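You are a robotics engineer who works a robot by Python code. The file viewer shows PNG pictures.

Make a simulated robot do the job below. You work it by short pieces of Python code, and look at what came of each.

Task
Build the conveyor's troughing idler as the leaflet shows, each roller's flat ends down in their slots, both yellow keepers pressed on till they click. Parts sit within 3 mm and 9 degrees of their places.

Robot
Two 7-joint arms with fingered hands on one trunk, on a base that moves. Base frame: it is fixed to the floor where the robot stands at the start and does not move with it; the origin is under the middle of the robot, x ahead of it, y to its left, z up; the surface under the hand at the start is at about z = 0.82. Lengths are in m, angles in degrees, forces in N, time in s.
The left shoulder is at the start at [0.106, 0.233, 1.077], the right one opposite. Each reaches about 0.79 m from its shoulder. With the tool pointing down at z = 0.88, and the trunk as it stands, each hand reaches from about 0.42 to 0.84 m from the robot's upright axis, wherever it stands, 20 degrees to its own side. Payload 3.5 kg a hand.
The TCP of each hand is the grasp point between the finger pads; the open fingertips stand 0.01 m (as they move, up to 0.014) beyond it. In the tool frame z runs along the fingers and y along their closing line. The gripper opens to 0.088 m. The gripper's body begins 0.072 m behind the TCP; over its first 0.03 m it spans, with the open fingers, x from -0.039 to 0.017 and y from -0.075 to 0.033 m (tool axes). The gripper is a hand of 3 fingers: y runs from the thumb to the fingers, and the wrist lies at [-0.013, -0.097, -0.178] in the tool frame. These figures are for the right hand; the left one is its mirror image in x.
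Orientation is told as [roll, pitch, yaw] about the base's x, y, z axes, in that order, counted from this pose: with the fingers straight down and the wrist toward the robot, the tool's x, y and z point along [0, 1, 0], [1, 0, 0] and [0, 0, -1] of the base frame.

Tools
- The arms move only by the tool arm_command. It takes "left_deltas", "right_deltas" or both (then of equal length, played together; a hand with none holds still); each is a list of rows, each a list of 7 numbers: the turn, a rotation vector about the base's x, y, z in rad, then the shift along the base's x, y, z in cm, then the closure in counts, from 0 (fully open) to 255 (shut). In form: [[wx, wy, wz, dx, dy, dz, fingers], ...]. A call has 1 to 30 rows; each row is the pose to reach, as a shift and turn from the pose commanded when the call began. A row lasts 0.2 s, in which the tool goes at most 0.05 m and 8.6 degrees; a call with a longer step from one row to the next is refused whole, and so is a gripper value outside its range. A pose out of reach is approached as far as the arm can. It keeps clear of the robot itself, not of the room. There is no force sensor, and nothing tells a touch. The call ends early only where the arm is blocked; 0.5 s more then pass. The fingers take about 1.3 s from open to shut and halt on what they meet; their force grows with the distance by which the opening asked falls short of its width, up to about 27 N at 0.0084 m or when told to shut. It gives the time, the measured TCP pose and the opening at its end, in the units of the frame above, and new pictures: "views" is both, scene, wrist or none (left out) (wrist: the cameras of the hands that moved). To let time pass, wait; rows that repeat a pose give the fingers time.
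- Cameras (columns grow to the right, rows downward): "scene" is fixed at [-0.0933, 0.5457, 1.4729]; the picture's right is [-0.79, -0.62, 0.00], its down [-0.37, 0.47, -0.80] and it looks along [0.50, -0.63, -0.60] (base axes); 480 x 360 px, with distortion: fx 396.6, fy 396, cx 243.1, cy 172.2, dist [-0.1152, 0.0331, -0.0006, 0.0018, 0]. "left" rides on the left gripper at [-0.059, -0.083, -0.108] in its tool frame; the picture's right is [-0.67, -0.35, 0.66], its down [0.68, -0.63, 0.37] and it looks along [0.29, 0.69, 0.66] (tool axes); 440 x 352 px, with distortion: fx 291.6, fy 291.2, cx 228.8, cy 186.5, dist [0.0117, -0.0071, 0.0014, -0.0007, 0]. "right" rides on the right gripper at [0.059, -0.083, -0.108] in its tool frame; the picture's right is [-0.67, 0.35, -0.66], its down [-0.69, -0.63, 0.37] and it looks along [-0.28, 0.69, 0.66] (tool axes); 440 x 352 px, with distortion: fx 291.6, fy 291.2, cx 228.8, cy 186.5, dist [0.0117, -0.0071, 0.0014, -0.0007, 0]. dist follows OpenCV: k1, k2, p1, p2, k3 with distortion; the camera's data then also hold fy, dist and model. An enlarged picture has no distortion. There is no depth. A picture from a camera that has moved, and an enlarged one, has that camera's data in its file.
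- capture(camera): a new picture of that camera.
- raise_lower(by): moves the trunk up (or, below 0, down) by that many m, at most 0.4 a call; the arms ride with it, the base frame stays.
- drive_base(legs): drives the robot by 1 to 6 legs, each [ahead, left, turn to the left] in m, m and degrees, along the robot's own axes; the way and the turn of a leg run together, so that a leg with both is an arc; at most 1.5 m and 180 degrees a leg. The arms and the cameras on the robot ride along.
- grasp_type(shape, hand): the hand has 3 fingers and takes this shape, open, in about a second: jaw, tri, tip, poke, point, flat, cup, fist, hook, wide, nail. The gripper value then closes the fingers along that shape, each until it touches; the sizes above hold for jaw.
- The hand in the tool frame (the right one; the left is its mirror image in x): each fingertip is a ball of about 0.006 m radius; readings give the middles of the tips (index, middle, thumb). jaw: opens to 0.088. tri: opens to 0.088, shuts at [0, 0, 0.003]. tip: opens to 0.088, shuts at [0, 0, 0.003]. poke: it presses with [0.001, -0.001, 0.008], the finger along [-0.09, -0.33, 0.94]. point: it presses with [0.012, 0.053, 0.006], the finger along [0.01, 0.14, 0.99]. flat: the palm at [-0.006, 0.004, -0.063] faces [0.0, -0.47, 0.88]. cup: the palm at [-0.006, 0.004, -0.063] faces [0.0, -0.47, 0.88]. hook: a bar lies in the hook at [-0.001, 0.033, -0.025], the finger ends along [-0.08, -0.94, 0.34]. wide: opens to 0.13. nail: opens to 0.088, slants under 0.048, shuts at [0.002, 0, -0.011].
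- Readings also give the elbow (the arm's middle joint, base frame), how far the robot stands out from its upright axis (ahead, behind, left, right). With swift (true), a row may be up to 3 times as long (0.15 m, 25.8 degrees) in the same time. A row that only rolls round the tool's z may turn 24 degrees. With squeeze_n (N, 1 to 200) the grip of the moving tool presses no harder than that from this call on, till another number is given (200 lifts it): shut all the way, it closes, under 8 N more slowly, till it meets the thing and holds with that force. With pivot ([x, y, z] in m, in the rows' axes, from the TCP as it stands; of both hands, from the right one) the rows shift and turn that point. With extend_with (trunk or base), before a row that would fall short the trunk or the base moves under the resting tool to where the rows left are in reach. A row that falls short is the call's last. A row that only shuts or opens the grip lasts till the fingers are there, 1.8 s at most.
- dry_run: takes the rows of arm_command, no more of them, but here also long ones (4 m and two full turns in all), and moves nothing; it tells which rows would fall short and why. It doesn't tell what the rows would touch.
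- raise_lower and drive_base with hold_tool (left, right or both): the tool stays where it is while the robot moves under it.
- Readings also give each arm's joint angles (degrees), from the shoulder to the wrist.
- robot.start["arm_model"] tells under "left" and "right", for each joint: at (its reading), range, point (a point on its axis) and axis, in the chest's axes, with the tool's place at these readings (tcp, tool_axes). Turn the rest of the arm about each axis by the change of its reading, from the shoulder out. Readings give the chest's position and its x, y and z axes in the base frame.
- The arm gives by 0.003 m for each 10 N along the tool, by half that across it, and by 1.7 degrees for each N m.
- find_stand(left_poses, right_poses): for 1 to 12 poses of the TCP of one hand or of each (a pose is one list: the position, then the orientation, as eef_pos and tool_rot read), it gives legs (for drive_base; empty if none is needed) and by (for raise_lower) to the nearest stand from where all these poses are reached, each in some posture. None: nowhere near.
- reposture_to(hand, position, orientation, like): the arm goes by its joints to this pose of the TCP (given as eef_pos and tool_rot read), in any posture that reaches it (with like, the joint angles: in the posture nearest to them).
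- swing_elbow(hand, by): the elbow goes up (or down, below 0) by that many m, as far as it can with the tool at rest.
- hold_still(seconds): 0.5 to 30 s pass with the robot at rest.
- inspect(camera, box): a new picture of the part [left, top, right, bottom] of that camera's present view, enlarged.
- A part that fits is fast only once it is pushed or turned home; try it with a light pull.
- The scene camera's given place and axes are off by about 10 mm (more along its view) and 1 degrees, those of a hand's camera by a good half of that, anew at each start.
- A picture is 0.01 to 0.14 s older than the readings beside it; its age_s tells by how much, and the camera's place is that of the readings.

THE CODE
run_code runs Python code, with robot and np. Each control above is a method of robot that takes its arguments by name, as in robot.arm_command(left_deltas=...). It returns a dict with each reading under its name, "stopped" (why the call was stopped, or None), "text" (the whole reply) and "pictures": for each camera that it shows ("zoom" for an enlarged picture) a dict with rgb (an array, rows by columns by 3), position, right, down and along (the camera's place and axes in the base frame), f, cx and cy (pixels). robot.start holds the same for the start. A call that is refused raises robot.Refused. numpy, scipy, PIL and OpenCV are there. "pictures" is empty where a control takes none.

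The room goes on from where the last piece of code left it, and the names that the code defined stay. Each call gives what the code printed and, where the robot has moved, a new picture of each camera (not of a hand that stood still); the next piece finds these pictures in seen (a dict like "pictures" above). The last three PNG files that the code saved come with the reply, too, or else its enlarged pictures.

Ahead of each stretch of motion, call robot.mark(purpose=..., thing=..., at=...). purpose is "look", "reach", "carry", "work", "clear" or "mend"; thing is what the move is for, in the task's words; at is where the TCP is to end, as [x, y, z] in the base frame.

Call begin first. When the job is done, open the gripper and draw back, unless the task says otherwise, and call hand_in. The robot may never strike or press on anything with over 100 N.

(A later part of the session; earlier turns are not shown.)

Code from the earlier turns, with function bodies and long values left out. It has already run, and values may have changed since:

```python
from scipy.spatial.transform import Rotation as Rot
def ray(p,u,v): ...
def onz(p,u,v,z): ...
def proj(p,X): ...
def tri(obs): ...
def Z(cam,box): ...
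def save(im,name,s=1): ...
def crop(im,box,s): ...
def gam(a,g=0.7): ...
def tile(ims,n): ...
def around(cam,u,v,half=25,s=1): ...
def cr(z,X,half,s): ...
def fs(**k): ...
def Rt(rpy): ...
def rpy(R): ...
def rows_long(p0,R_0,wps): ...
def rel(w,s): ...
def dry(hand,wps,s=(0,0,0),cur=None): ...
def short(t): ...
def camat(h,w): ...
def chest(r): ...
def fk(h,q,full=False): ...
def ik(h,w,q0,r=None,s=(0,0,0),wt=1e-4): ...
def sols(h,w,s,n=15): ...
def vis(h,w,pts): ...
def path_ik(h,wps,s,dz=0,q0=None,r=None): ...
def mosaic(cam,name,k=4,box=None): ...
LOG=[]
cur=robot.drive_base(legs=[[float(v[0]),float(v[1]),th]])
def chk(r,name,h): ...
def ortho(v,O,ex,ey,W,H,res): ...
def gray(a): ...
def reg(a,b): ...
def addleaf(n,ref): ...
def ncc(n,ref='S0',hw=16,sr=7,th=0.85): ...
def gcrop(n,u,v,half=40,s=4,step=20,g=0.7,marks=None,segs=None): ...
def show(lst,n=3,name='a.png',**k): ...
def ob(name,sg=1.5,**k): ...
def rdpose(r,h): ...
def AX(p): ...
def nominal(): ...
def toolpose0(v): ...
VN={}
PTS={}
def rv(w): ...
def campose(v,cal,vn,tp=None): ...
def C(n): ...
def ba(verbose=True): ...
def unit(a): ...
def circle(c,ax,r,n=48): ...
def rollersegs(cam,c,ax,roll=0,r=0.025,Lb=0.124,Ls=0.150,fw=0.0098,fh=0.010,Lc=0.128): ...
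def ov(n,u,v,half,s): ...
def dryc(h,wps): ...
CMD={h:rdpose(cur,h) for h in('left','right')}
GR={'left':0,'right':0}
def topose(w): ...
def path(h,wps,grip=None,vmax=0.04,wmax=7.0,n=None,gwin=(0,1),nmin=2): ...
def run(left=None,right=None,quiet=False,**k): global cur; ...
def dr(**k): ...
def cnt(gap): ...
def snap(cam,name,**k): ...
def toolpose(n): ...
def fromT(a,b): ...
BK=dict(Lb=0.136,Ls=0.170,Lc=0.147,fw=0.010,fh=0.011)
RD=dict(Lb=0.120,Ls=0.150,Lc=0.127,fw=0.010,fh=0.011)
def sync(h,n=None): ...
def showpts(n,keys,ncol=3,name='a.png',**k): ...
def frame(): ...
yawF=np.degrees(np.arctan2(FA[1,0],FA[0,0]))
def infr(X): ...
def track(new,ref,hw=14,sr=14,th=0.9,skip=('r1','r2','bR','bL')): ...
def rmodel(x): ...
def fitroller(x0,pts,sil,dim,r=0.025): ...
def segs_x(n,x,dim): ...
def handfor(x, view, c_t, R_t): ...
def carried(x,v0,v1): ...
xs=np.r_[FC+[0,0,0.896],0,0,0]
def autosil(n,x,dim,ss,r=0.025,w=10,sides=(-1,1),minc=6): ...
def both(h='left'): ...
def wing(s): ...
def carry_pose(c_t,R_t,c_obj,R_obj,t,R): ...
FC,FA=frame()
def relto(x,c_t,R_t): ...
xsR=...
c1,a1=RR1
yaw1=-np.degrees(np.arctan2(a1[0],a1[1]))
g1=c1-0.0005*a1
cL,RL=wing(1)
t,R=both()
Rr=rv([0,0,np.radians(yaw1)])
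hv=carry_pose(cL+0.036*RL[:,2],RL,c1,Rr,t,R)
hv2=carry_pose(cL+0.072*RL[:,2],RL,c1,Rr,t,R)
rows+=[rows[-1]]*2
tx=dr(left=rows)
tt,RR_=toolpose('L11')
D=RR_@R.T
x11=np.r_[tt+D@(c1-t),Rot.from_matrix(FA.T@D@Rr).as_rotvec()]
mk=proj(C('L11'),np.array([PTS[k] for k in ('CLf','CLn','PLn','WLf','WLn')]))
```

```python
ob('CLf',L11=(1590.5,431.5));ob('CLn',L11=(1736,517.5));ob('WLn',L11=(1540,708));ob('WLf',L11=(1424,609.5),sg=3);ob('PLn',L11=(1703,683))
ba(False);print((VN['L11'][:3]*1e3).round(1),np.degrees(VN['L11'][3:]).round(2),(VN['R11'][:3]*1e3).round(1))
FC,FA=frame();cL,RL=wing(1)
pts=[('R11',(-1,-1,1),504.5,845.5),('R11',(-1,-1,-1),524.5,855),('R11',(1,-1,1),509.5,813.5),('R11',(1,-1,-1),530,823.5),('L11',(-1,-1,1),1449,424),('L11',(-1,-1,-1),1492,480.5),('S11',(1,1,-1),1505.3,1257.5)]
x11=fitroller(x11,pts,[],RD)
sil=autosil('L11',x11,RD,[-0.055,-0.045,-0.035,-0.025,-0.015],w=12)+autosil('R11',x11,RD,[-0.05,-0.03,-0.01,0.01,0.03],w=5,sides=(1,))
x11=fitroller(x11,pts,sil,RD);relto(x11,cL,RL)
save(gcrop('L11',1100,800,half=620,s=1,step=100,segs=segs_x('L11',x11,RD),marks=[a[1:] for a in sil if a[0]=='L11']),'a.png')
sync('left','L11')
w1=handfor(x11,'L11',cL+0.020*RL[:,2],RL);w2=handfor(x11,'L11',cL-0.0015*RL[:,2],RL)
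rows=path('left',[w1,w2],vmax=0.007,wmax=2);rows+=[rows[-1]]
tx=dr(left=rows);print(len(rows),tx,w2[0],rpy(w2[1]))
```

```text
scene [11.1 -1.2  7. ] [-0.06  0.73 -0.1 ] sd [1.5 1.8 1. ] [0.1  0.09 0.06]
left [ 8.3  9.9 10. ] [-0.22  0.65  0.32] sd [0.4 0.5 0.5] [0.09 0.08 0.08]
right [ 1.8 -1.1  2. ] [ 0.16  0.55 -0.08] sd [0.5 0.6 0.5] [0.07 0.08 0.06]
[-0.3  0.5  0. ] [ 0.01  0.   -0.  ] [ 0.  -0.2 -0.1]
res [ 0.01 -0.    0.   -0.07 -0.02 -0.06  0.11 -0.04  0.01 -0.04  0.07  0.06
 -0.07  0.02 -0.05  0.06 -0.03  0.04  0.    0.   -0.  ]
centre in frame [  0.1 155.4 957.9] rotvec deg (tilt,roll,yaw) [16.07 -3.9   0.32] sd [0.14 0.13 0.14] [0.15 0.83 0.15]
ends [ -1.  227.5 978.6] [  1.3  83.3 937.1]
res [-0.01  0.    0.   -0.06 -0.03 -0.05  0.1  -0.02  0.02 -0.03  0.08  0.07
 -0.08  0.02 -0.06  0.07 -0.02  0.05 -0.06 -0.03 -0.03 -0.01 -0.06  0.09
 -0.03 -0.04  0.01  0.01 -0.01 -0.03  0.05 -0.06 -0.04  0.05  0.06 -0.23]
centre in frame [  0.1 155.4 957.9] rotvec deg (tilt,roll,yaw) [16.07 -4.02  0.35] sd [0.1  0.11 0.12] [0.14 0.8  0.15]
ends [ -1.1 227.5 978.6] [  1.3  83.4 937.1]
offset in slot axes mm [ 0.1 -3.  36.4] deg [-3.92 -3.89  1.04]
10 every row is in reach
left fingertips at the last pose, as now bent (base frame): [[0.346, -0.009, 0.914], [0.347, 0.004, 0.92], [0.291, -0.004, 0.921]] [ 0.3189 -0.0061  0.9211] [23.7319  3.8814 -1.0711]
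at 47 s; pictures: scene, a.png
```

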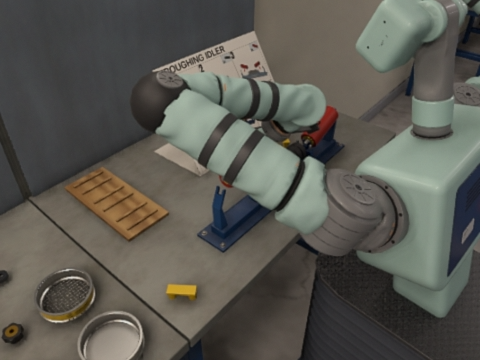

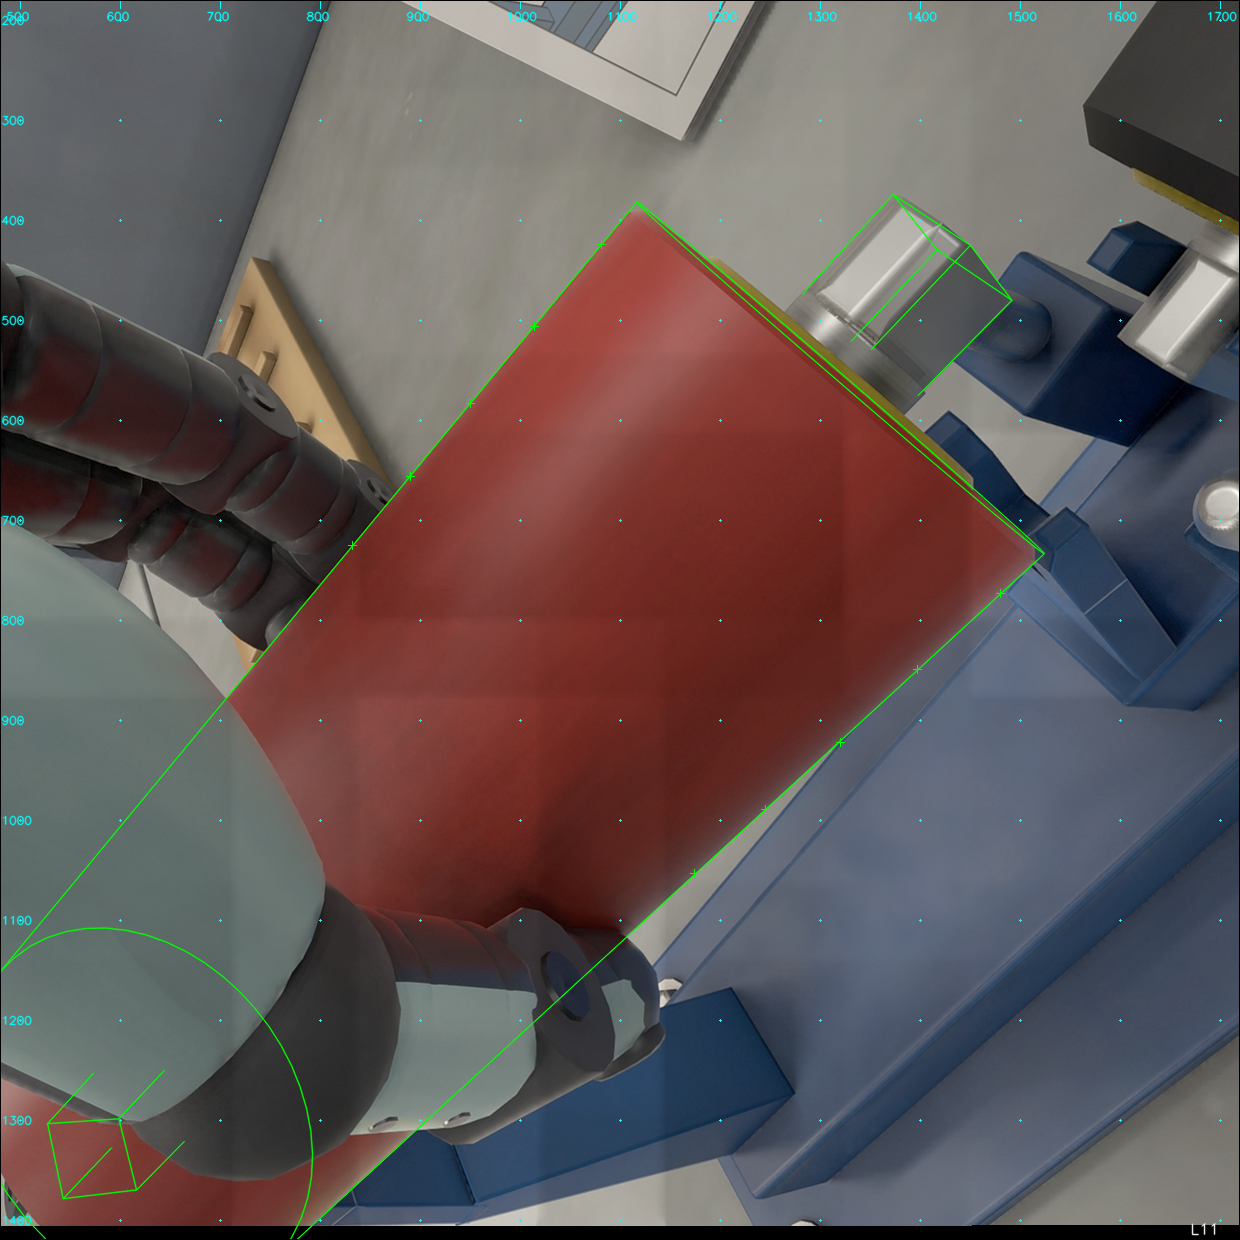

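```python
rows=path('left',[w1],vmax=0.007,wmax=2);rows+=[rows[-1]]
run(rows)
def now_obj(x,view):
    c,R=rmodel(x);t0,R_0=toolpose(view);t1,R1=both();D=R1@R_0.T
    return np.r_[t1+D@(c-t0),Rot.from_matrix(FA.T@D@R).as_rotvec()]
xx=now_obj(x11,'L11');relto(xx,cL,RL)
e=(xx[:3]-cL)@RL
d=RL@np.array([-0.7*e[0],-0.7*e[1],-0.0215])
p,R=CMD['left']
rows=path('left',[(p+RL@[-0.7*e[0],-0.7*e[1],-0.004],R),(p+d,R)],vmax=0.007);rows+=[rows[-1]]
if abs(e[0])<0.003 and abs(e[1])<0.003:
    run(rows);relto(now_obj(x11,'L11'),cL,RL)
    snap('left','L12',box=[200,40,440,280]);snap('right','R12',k=6,box=[0,90,150,180]);snap('scene','S12',k=6,box=[190,160,270,220])
    xsL=np.r_[cL,np.radians(20),0,0]
    save(gcrop('L12',1350,620,half=400,s=1.3,step=100,segs=segs_x('L12',xsL,RD)),'a.png');save(gcrop('R12',380,830,half=280,s=2,step=50,segs=segs_x('R12',xsL,RD)),'b.png')
    save(gcrop('S12',1560,1310,half=130,s=4,step=50,segs=segs_x('S12',xsL,RD)),'c.png')
```

```text
left pos [ 0.3184 -0.0131  0.9433] rot [24.0, 4.0, -1.3] gap 0.0375 meas-cmd mm [-0.2  0.3  1.9] deg [ 0.27  0.11 -0.25] q [121.0, 54.6, -87.6, 138.6, 129.2, -131.6, 152.6]
time 48.1 stopped None
offset in slot axes mm [ 0.2  0.8 21.6] deg [ 0.21 -0.03 -0.29]
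left pos [ 0.318  -0.0077  0.9214] rot [23.9, 3.9, -1.3] gap 0.0373 meas-cmd mm [-0.7 -1.1  0.4] deg [ 0.17  0.02 -0.24] q [118.1, 54.3, -89.6, 140.0, 124.8, -131.0, 154.0]
time 49.8 stopped None
offset in slot axes mm [-1.1 -1.2 -1.2] deg [ 0.12 -0.08 -0.27]
at 50 s; pictures: scene, left, a.png, b.png, c.png
```

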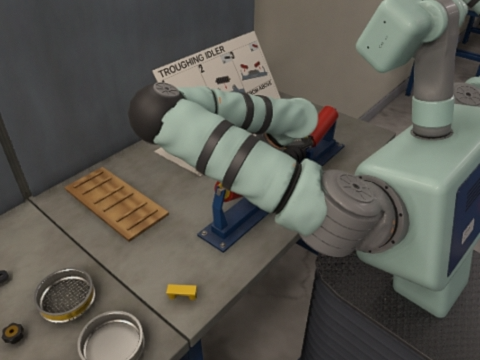

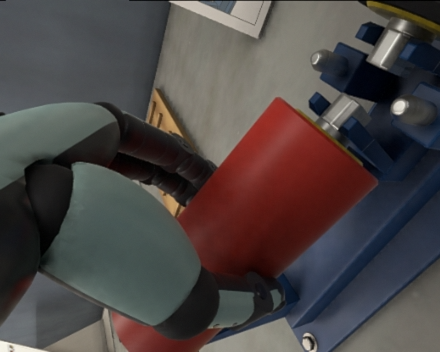

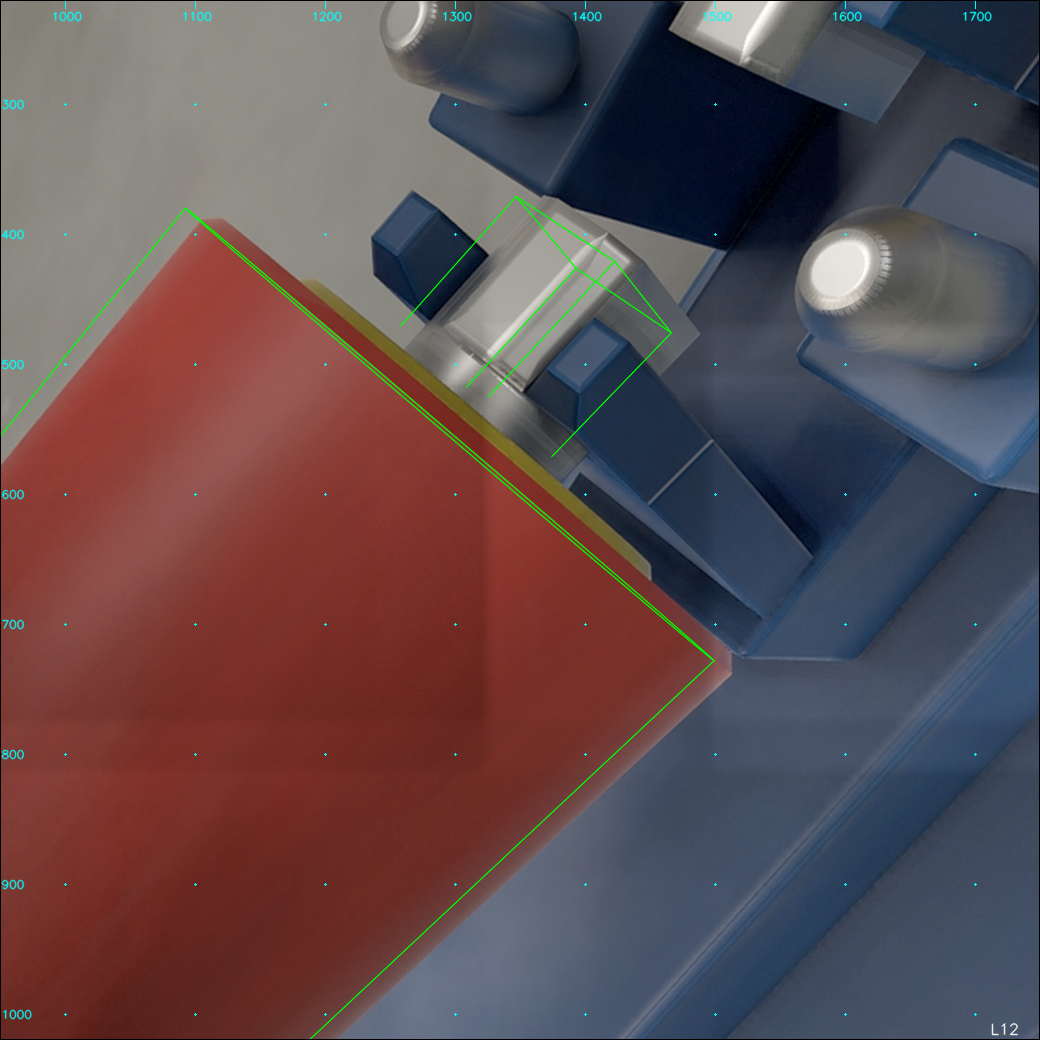

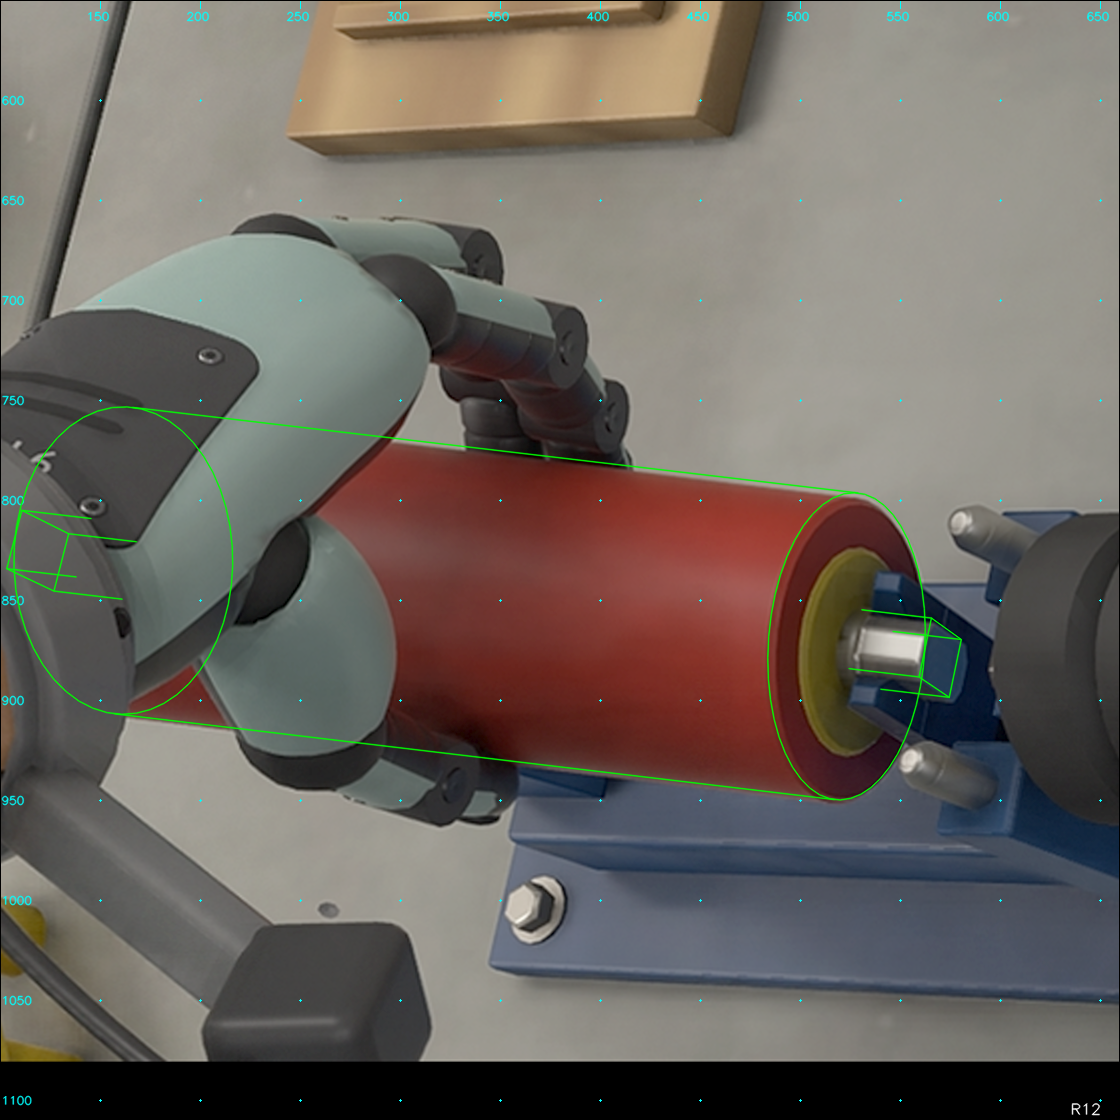

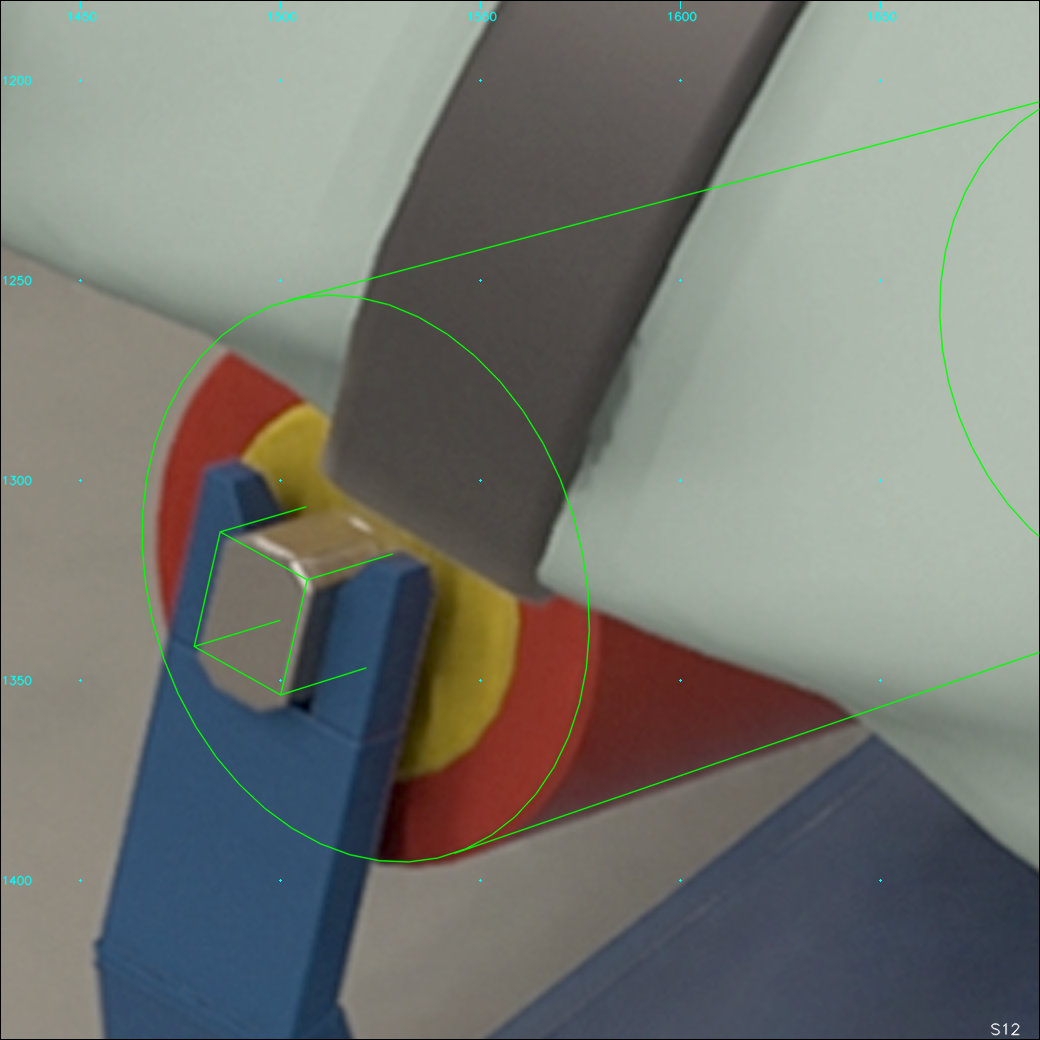

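```python
def kpose(a,b,c,d):
    far=(PTS[a]+PTS[b])/2;near=(PTS[c]+PTS[d])/2;v=far-near
    return (far+near)/2,np.degrees(np.arctan2(v[1],v[0])),np.linalg.norm(v),np.linalg.norm(PTS[a]-PTS[b])
KL=kpose('kLA','kLB','kLC','kLD');KR=kpose('kRA','kRB','kRC','kRD');print(KL,KR)
PL=(PTS['PLf']+PTS['PLn'])/2;PR=(PTS['PRf']+PTS['PRn'])/2;print(PL,PR)
def boxsegs(c,R,hx,hy,z0,z1):
    q=lambda z:np.array([c+R@[a*hx,b*hy,z] for a,b in[(-1,-1),(-1,1),(1,1),(1,-1),(-1,-1)]])
    A,B=q(z0),q(z1);return [A,B]+[np.array([A[i],B[i]]) for i in range(4)]
KD=dict(hx=0.0275,hy=0.010,t=0.004,H=0.0215,r=0.0072)
def ksegs(n,c,R,d=KD):
    S=boxsegs(c,R,d['hx'],d['hy'],0,-d['t'])
    for s in(-1,1): S.append(circle(c+R@[s*0.02,0,-d['H']],R[:,2],d['r']))
    return [proj(C(n),x) for x in S]
Rz=lambda a:rv([0,0,np.radians(a)])
ims=[]
for n,K in [('R2',KR),('R2',KL),('S2',KR),('S1',KL)]:
    u,v=proj(C(n),K[0]-[0,0,0.008])[0];ims.append(gcrop(n,u,v,half=110,s=2.5,step=40,segs=ksegs(n,K[0],Rz(K[1]))))
for n in('R2','S2'):
    S=[]
    for k_ in('PLf','PLn'): S+=boxsegs(PTS[k_]*[1,1,0],FA,0.008,0.008,0.893,0.87)+[circle(PTS[k_]*[1,1,0]+[0,0,0.893],[0,0,1],0.004)]
    u,v=proj(C(n),PL-[0,0,0.012])[0];ims.append(gcrop(n,u,v,half=110,s=2.5,step=40,g=0.5,segs=[proj(C(n),x) for x in S]))
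save(tile(ims,3),'a.png')
s0=cur['robot x, y, heading'];print(s0)
def emu(w,s):
    w=rel(w,s);Rr_=Rz(s0[2]);return list(Rr_@np.array(w[:3])+[s0[0],s0[1],0])+list(rpy(Rr_@Rt(w[3:6])))
up=[0.335,-0.03,1.01,12,2,-1.5]
TL_=[[*KL[0][:2],0.97,0,0,KL[1]],[*KL[0][:2],0.842,0,0,KL[1]],[*KL[0][:2],0.97,0,0,KL[1]],[0.30,0.05,1.02,0,0,15],[*PL[:2],0.98,0,0,yawF],[*PL[:2],0.905,0,0,yawF],[*PL[:2],0.97,0,0,yawF]]
TR_=[[*KR[0][:2],0.97,0,0,KR[1]],[*KR[0][:2],0.842,0,0,KR[1]],[*KR[0][:2],0.97,0,0,KR[1]],[*PR[:2],0.98,0,0,yawF],[*PR[:2],0.905,0,0,yawF],[*PR[:2],0.97,0,0,yawF]]
for s in [tuple(s0),(-0.17,-0.09,-8),(-0.2,-0.09,-8),(-0.23,-0.085,-8),(-0.26,-0.08,-8),(-0.2,-0.1,0),(-0.2,-0.15,0),(-0.2,-0.15,-8)]:
    print(s,short(dryc('left',[up]+[emu(w,s) for w in TL_+TR_])),'|',short(dryc('left',[up]+[emu(w,s) for w in TR_])))
```

```text
(array([0.2741, 0.2354, 0.8431]), np.float64(36.477887028651864), np.float64(0.05451091124074568), np.float64(0.020326661526909505)) (array([ 0.4195, -0.3459,  0.8436]), np.float64(-39.124393110765034), np.float64(0.054668716567598225), np.float64(0.01994894163644013))
[ 0.3167 -0.0835  0.9081] [ 0.3113 -0.2675  0.908 ]
[-0.0888, -0.1034, -7.9]
(-0.0888, -0.1034, -7.9) 2:joint 4, 7 at its end :0.208 | ok
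(-0.17, -0.09, -8) ok | ok
(-0.2, -0.09, -8) ok | ok
(-0.23, -0.085, -8) 9:the arm is stretched:0.021 | 2:the arm is stretched:0.02
(-0.26, -0.08, -8) 9:the arm is stretched:0.05 | 2:the arm is stretched:0.048
(-0.2, -0.1, 0) 9:the arm would meet the:0.033 | 2:the arm would meet the:0.033
(-0.2, -0.15, 0) ok | ok
(-0.2, -0.15, -8) ok | ok
at 50 s; pictures: scene, a.png
```

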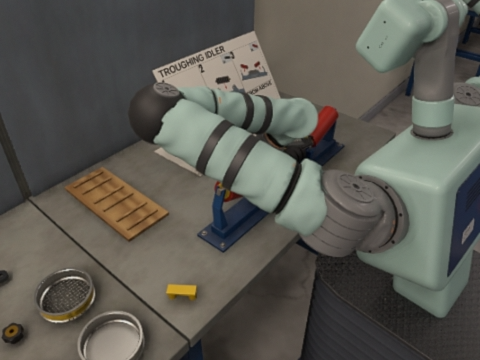

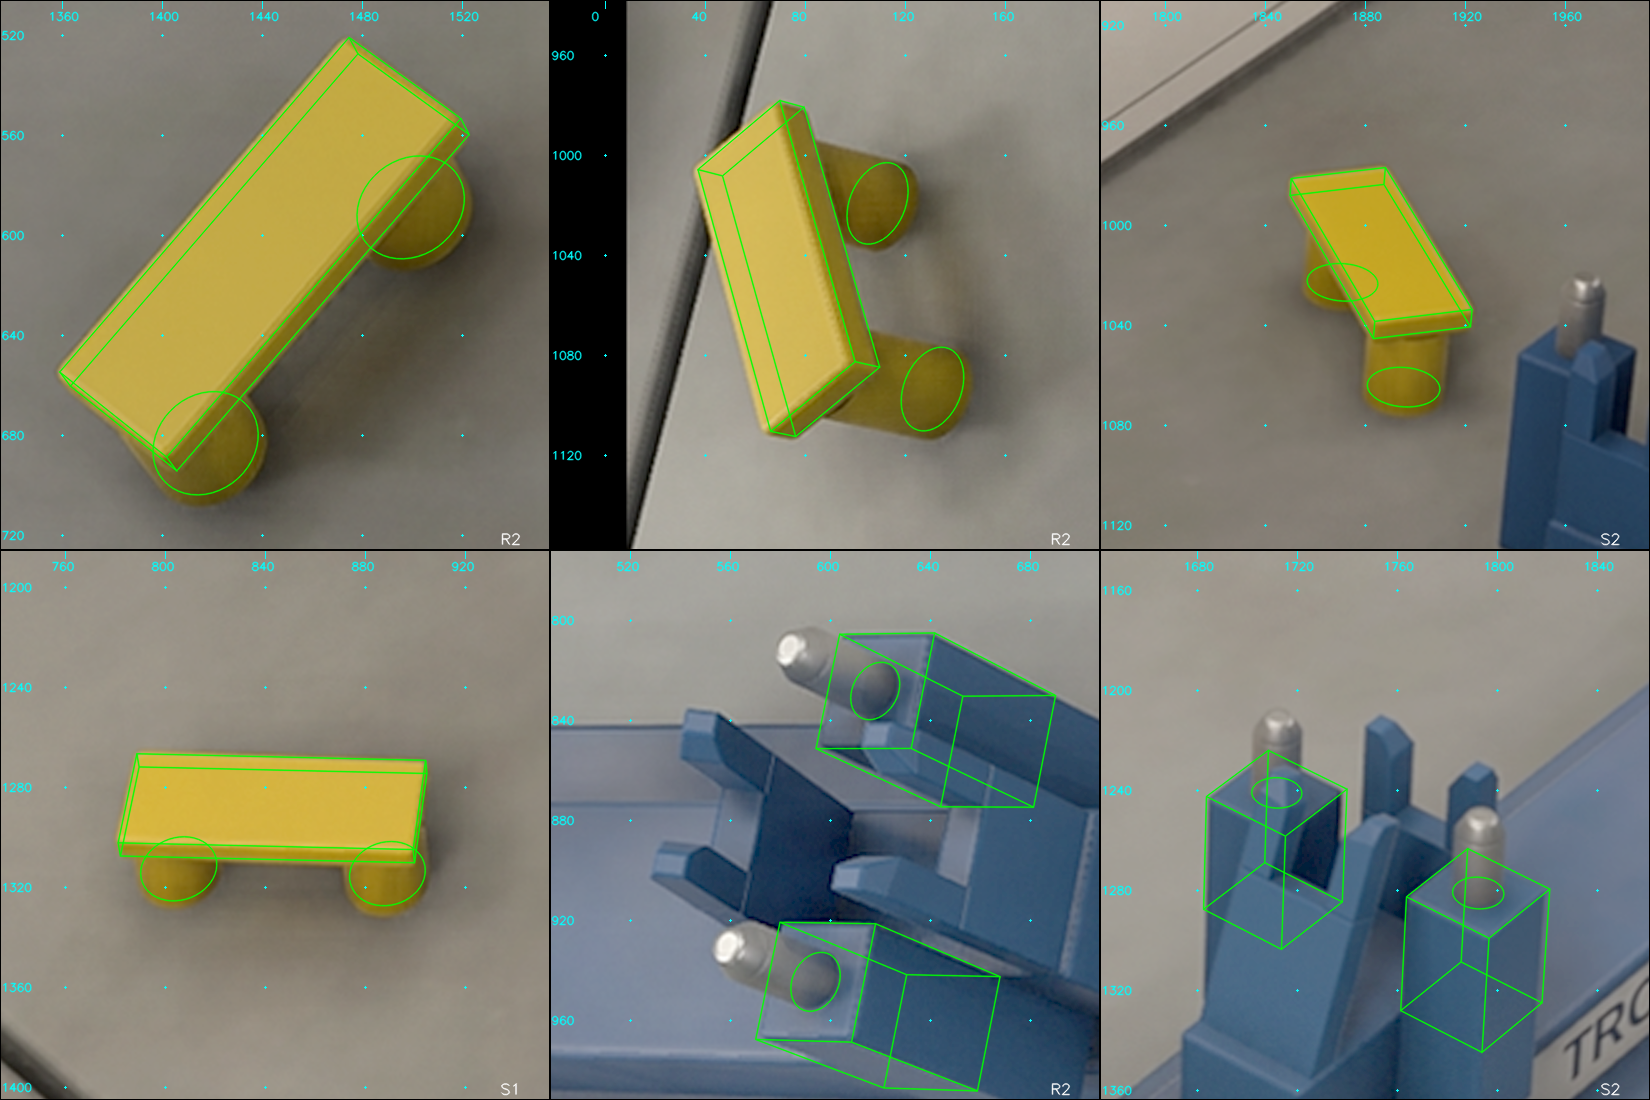

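```python
KD=dict(hx=0.0273,hy=0.010,t=0.004,H=0.023,r=0.008)
TR2=[[0.33,-0.42,1.08,15,10,-25]]+TR_
for s in [(-0.17,-0.09,-8),(-0.2,-0.09,-8),(-0.23,-0.085,-8),(-0.2,-0.05,-8),(-0.2,-0.12,-8),(-0.2,-0.09,0),(-0.23,-0.09,0),(-0.2,-0.03,0)]:
    print(s,short(dryc('left',[up]+[emu(w,s) for w in TL_])),'|',short(dryc('right',[emu(w,s) for w in TR2])))
for s in [(-0.2,-0.09,-8),(-0.23,-0.085,-8)]:
    print(s)
    path_ik('left',[up]+[emu(w,s) for w in TL_],(0,0,0),q0=cur['left_joint angles'],r=cur)
    path_ik('right',[emu(w,s) for w in TR2],(0,0,0),q0=cur['right_joint angles'],r=cur)
```

```text
(-0.17, -0.09, -8) ok | ok
(-0.2, -0.09, -8) ok | ok
(-0.23, -0.085, -8) ok | ok
(-0.2, -0.05, -8) ok | ok
(-0.2, -0.12, -8) ok | ok
(-0.2, -0.09, 0) ok | ok
(-0.23, -0.09, 0) ok | ok
(-0.2, -0.03, 0) ok | ok
(-0.2, -0.09, -8)
    [0.335, -0.03, 1.01, 12, 2, -1.5] [ 122.   63.  -76.  135.  130. -127.  143.] 0.0
    [np.float64(0.3847090704085112), np.float64(0.22278267544760733), np.float64(0.9699999999999999), np.float64(0.0), np.float64(0.0), np.float64(36.57788702865186)] [ 109.  111.  -87.  137.  104. -105.  128.] 0.0
    [np.float64(0.3847090704085112), np.float64(0.22278267544760733), np.float64(0.8419999999999999), np.float64(0.0), np.float64(0.0), np.float64(36.57788702865186)] [ 92. 103. -97. 138.  73. -89. 139.] 0.0
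    [np.float64(0.3847090704085112), np.float64(0.22278267544760733), np.float64(0.9699999999999999), np.float64(0.0), np.float64(0.0), np.float64(36.57788702865186)] [ 107.  111.  -84.  137.  104. -105.  128.] 0.0
    [np.float64(0.41095489248541806), np.float64(0.037472450950809436), np.float64(1.0199999999999998), np.float64(0.0), np.float64(0.0), np.float64(15.100000000000005)] [ 121.   80.  -82.  129.  115. -111.  134.] 0.0
    [np.float64(0.427900374224642), np.float64(-0.095973727125073), np.float64(0.9799999999999999), np.float64(0.0), np.float64(0.0), np.float64(-1.782170410405594)] [ 115.   57.  -80.  118.  103. -104.  127.] 0.0
    [np.float64(0.427900374224642), np.float64(-0.095973727125073), np.float64(0.9049999999999999), np.float64(0.0), np.float64(0.0), np.float64(-1.782170410405594)] [ 106.   54.  -84.  120.   91. -101.  131.] 0.0
    [np.float64(0.427900374224642), np.float64(-0.095973727125073), np.float64(0.9699999999999999), np.float64(0.0), np.float64(0.0), np.float64(-1.782170410405594)] [ 114.   56.  -81.  118.  102. -103.  128.] 0.0
    [np.float64(0.44177515112478893), np.float64(-0.43247447334745875), np.float64(1.0799999999999998), np.float64(15.000000000000005), np.float64(10.000000000000002), np.float64(-24.900000000000006)] [ 116.   82.  -77.   98. -113.   93. -141.] 0.0
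    [np.float64(0.5311051790394428), np.float64(-0.35818177953702385), np.float64(0.9699999999999999), np.float64(0.0), np.float64(0.0), np.float64(-39.02439311076504)] [ 116.   53.  -92.   85. -138.   98. -120.] 0.0
    [np.float64(0.5311051790394428), np.float64(-0.35818177953702385), np.float64(0.8419999999999999), np.float64(0.0), np.float64(0.0), np.float64(-39.02439311076504)] [ 102.   49.  -93.   86. -146.   89. -107.] 0.0
    [np.float64(0.5311051790394428), np.float64(-0.35818177953702385), np.float64(0.9699999999999999), np.float64(0.0), np.float64(0.0), np.float64(-39.02439311076504)] [ 115.   53.  -91.   85. -138.   98. -120.] 0.0
    [np.float64(0.42277103487461354), np.float64(-0.2799846799600339), np.float64(0.9799999999999999), np.float64(0.0), np.float64(0.0), np.float64(-1.782170410405594)] [ 115.   65.  -84.  117. -133.   86. -128.] 0.0
    [np.float64(0.42277103487461354), np.float64(-0.2799846799600339), np.float64(0.9049999999999999), np.float64(0.0), np.float64(0.0), np.float64(-1.782170410405594)] [ 107.   62.  -87.  119. -143.   82. -120.] 0.0
    [np.float64(0.42277103487461354), np.float64(-0.2799846799600339), np.float64(0.9699999999999999), np.float64(0.0), np.float64(0.0), np.float64(-1.782170410405594)] [ 113.   65.  -84.  118. -134.   86. -127.] 0.0
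(-0.23, -0.085, -8)
    [0.335, -0.03, 1.01, 12, 2, -1.5] [ 122.   63.  -76.  135.  130. -127.  143.] 0.0
    [np.float64(0.41471775135773936), np.float64(0.2178350429140179), np.float64(0.9699999999999999), np.float64(0.0), np.float64(0.0), np.float64(36.57788702865186)] [ 106.  106.  -85.  131.  103. -104.  127.] 0.0
    [np.float64(0.41471775135773936), np.float64(0.2178350429140179), np.float64(0.8419999999999999), np.float64(0.0), np.float64(0.0), np.float64(36.57788702865186)] [ 90.  99. -93. 132.  76. -89. 137.] 0.0
    [np.float64(0.41471775135773936), np.float64(0.2178350429140179), np.float64(0.9699999999999999), np.float64(0.0), np.float64(0.0), np.float64(36.57788702865186)] [ 105.  106.  -83.  131.  103. -104.  127.] 0.0
    [np.float64(0.4409635734346462), np.float64(0.03252481841721995), np.float64(1.0199999999999998), np.float64(0.0), np.float64(0.0), np.float64(15.100000000000005)] [ 118.   77.  -81.  123.  113. -110.  130.] 0.0
    [np.float64(0.45790905517387004), np.float64(-0.10092135965866249), np.float64(0.9799999999999999), np.float64(0.0), np.float64(0.0), np.float64(-1.782170410405594)] [ 113.   55.  -79.  111.  101. -102.  121.] 0.0
    [np.float64(0.45790905517387004), np.float64(-0.10092135965866249), np.float64(0.9049999999999999), np.float64(0.0), np.float64(0.0), np.float64(-1.782170410405594)] [105.  52. -82. 113.  89. -98. 124.] 0.0
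    [np.float64(0.45790905517387004), np.float64(-0.10092135965866249), np.float64(0.9699999999999999), np.float64(0.0), np.float64(0.0), np.float64(-1.782170410405594)] [ 112.   54.  -79.  112.  100. -102.  122.] 0.0
    [np.float64(0.4717838320740171), np.float64(-0.43742210588104824), np.float64(1.0799999999999998), np.float64(15.000000000000005), np.float64(10.000000000000002), np.float64(-24.900000000000006)] [ 120.   78.  -85.   89. -109.   88. -144.] 0.0
    [np.float64(0.561113859988671), np.float64(-0.3631294120706134), np.float64(0.9699999999999999), np.float64(0.0), np.float64(0.0), np.float64(-39.02439311076504)] [ 118.   49.  -97.   75. -131.   91. -121.] 0.0
    [np.float64(0.561113859988671), np.float64(-0.3631294120706134), np.float64(0.8419999999999999), np.float64(0.0), np.float64(0.0), np.float64(-39.02439311076504)] [ 105.   45.  -98.   76. -139.   82. -109.] 0.0
    [np.float64(0.561113859988671), np.float64(-0.3631294120706134), np.float64(0.9699999999999999), np.float64(0.0), np.float64(0.0), np.float64(-39.02439311076504)] [ 118.   49.  -96.   75. -132.   92. -122.] 0.0
    [np.float64(0.4527797158238417), np.float64(-0.28493231249362333), np.float64(0.9799999999999999), np.float64(0.0), np.float64(0.0), np.float64(-1.782170410405594)] [ 118.   63.  -89.  110. -129.   80. -130.] 0.0
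    [np.float64(0.4527797158238417), np.float64(-0.28493231249362333), np.float64(0.9049999999999999), np.float64(0.0), np.float64(0.0), np.float64(-1.782170410405594)] [ 110.   60.  -92.  112. -139.   75. -121.] 0.0
    [np.float64(0.4527797158238417), np.float64(-0.28493231249362333), np.float64(0.9699999999999999), np.float64(0.0), np.float64(0.0), np.float64(-1.782170410405594)] [ 116.   63.  -89.  111. -130.   80. -129.] 0.0
at 50 s; pictures: scene
```

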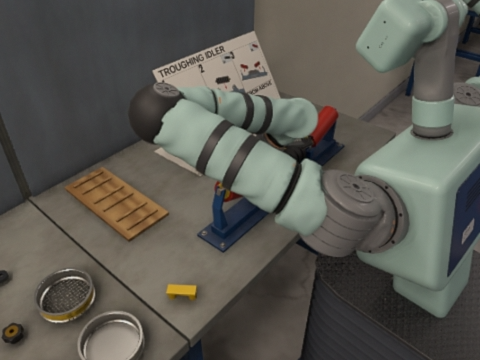

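```python
p,R=CMD['left']
back=0.12;hd=np.radians(s0[2]);sh=back*np.array([np.cos(hd),np.sin(hd),0])
pre=KL[0]*[1,1,0]+[0,0,0.94]
g_old=GR['left'];GR['left']=cnt(0.074)
rows=path('left',[(p+0.05*RL[:,2],R),[0.345,0.0,1.03,12,2,4],[0.385,0.14,1.02,2,0,26],[*(pre+sh)[:2],0.94,0,0,KL[1]]],vmax=0.04)
tx=dr(left=rows);print(len(rows),tx)
if 'every row' in tx:
    robot.mark(purpose='clear',thing='second red wing roller',at=[float(a) for a in p+0.05*RL[:,2]])
    run([[0,0,0,0,0,0,cnt(0.074)]])
    robot.mark(purpose='reach',thing='left yellow keeper',at=[float(KL[0][0]),float(KL[0][1]),0.842])
    run(rows)
```

```text
14 every row is in reach
left fingertips at the last pose, as now bent (base frame): [[0.418, 0.232, 0.937], [0.411, 0.243, 0.937], [0.371, 0.203, 0.938]]
left pos [ 0.3193 -0.0056  0.9217] rot [23.9, 3.9, -1.4] gap 0.0759 meas-cmd mm [0.6 1.  0.7] deg [ 0.17  0.01 -0.34] q [117.8, 54.6, -89.6, 140.0, 124.5, -131.0, 153.7]
time 51.8 stopped None
left pos [0.3936 0.219  0.9405] rot [0.3, 0.3, 36.4] gap 0.0759 meas-cmd mm [0.7 0.1 0.5] deg [ 0.06  0.42 -0.08] q [97.1, 109.1, -79.5, 137.2, 98.5, -101.2, 129.7]
time 55.2 stopped None
at 55 s; pictures: scene, left
```

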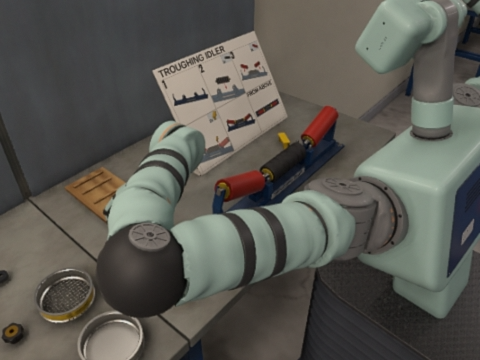

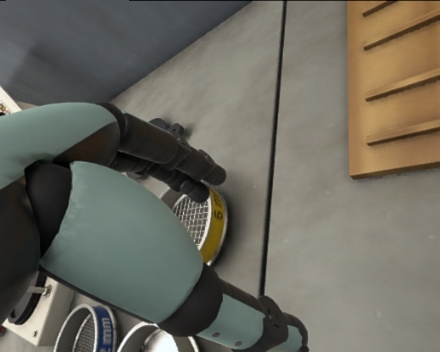

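```python
snap('right','R13',k=6,box=[0,100,290,180]);snap('scene','S13',k=6,box=[205,100,345,215]);track('R13','R2')
allsegs=lambda n:segs_x(n,xs,BK)+segs_x(n,xsL,RD)+segs_x(n,xsR,RD)
a=gcrop('R13',850,850,half=780,s=1,step=100,segs=allsegs('R13'))[560:1000];save(a,'a.png')
save(gcrop('S13',1850,1120,half=400,s=1.5,step=100,segs=allsegs('S13')),'b.png')
cur=robot.drive_base(legs=[[-back,0,0]]);LOG.append(cur);print(cur['text'])
```

```text
tracked 6
time: 57.0
left_eef_pos: [0.2754, 0.2355, 0.94]
left_tool_rot: [0.3, 0.3, 36.3]
left_finger_gap: 0.0759
left_shape: jaw
left_fingertips: [[-0.0053, 0.0428, 0.0039], [0.0094, 0.0431, 0.0038], [-0.0001, -0.0442, 0.0033]]
left_joint angles: [97.1, 109.0, -79.5, 137.1, 98.5, -101.2, 129.7]
left_elbow: [0.0077, 0.4122, 1.1654]
right_eef_pos: [0.0399, -0.4553, 1.1815]
right_tool_rot: [54.1, 39.3, -5.1]
right_finger_gap: 0.0877
right_shape: jaw
right_fingertips: [[0.0057, 0.049, 0.0019], [-0.0088, 0.0495, 0.0036], [0.0003, -0.0504, 0.001]]
right_joint angles: [116.5, 127.3, -68.0, 108.6, -67.1, 120.1, -161.6]
right_elbow: [-0.2315, -0.6044, 1.1607]
trunk travel left (down, up): [-0.149, 0.305]
robot x, y, heading: [-0.2101, -0.0824, -8.1]
stands out: [0.479, 0.259, 0.594, 0.585]
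chest position: [-0.1618, -0.0903, 1.067]
chest axes: [[0.9601, -0.1345, -0.2452], [0.1388, 0.9903, 0.0002], [0.2428, -0.0343, 0.9695]]
at 57 s; pictures: scene, right, left, a.png, b.png
```

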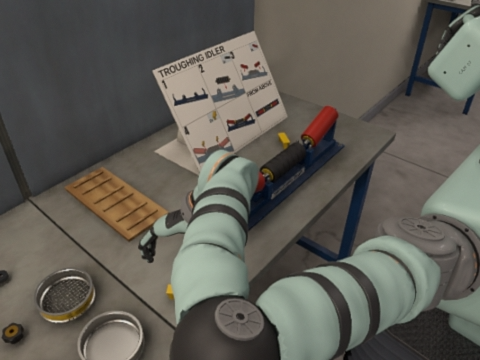

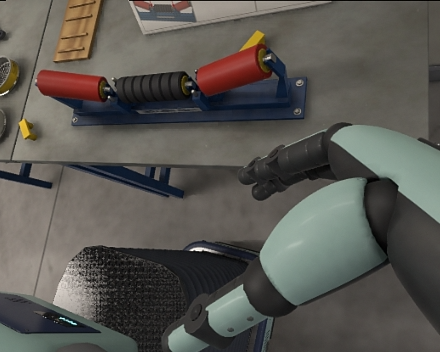

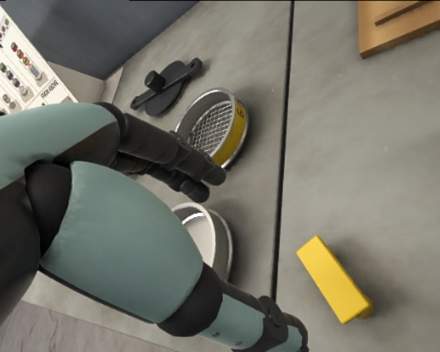

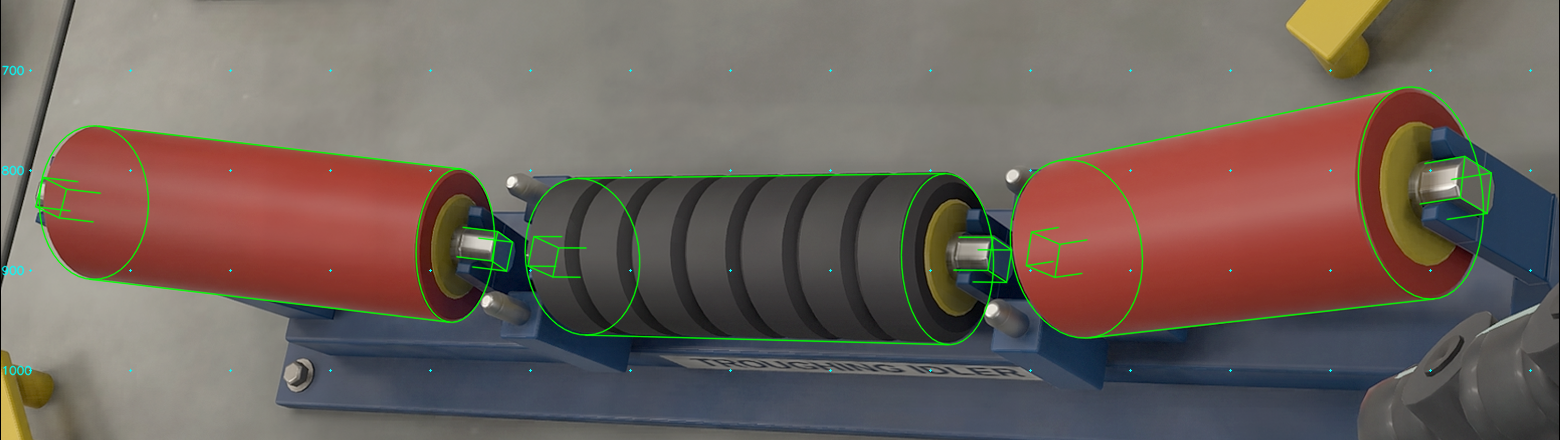

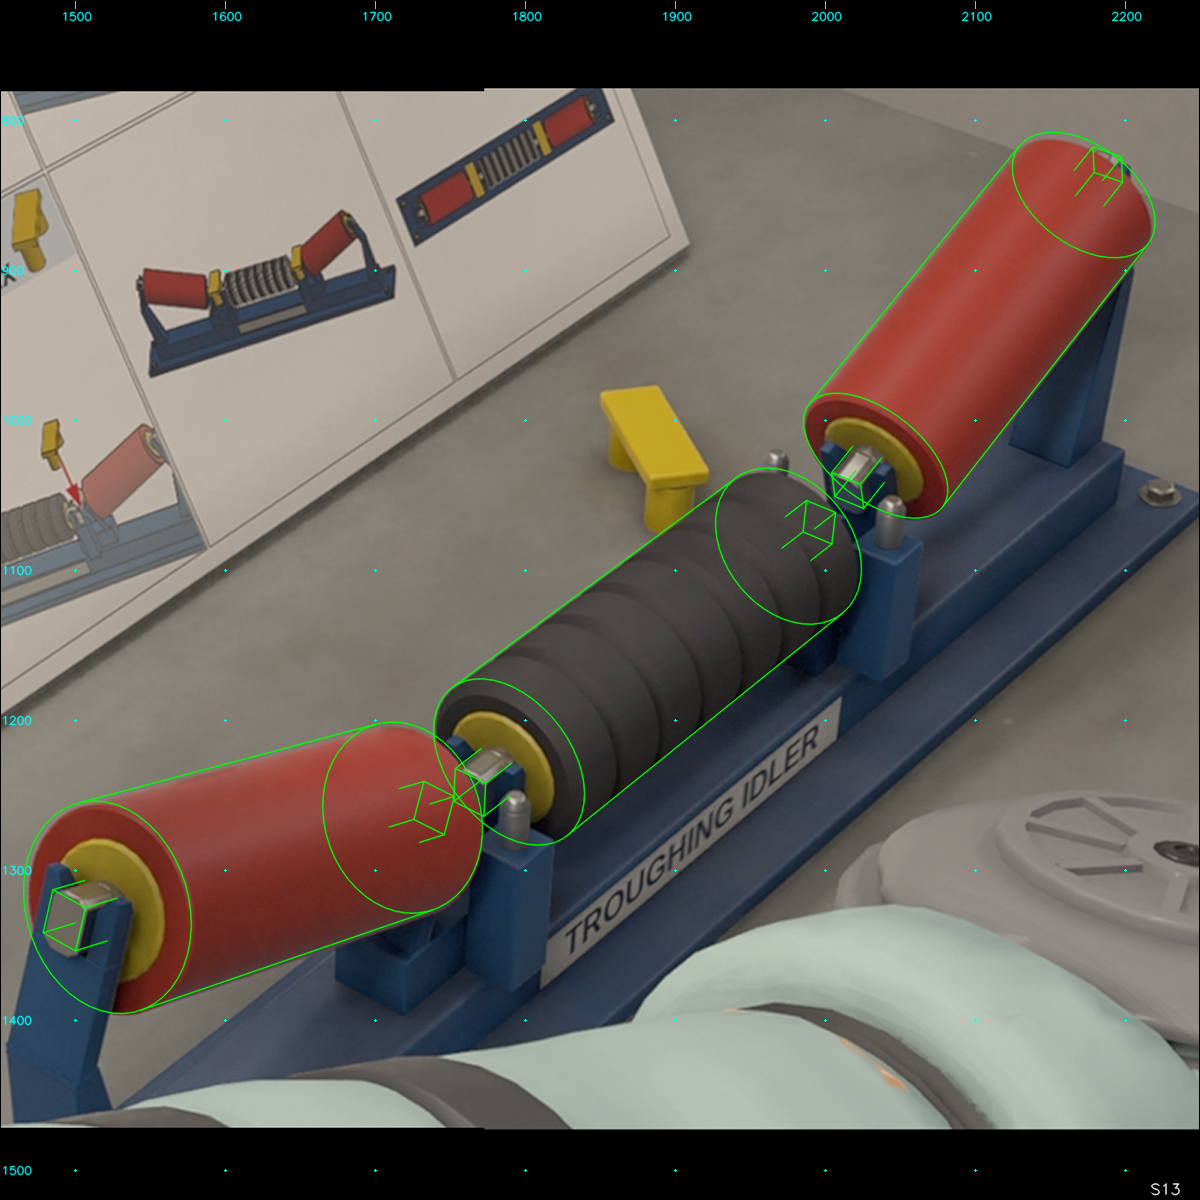

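```python
snap('left','L14',box=[270,200,410,345]);snap('right','R14',k=6,box=[0,0,320,150])
showpts('L14',['kLA','kLB','kLC','kLD'],ncol=2,half=40,s=5)
showpts('R14',['kLA','kLB','kLC','kLD','PLf','PLn','PRf','PRn','ORf','ORn','baseLN','rackNR','kRA','kRB','WLn','CRn'],ncol=4,half=30,s=5,name='b.png',step=10,g=0.6)
```

```text
kLA [1184.1 1006. ]
kLB [1267.   936.7]
kLC [1476.9 1208.2]
kLD [1369.6 1283.4]
kLA [119.8 741.3]
kLB [152.7 713.1]
kLC [185.8 807.5]
kLD [150.5 835.6]
PLf [674.4 472.3]
PLn [652.  584.1]
PRf [1172.4  421.9]
PRn [1152.9  546.5]
ORf [1601.  295.]
ORn [1593.1  367. ]
baseLN [429.2 750.2]
rackNR [524.9 346.2]
kRA [1540.1  179.2]
kRB [1585.3  205.8]
WLn [628.3 555.5]
CRn [1123.8  524.2]
at 57 s; pictures: a.png, b.png
```

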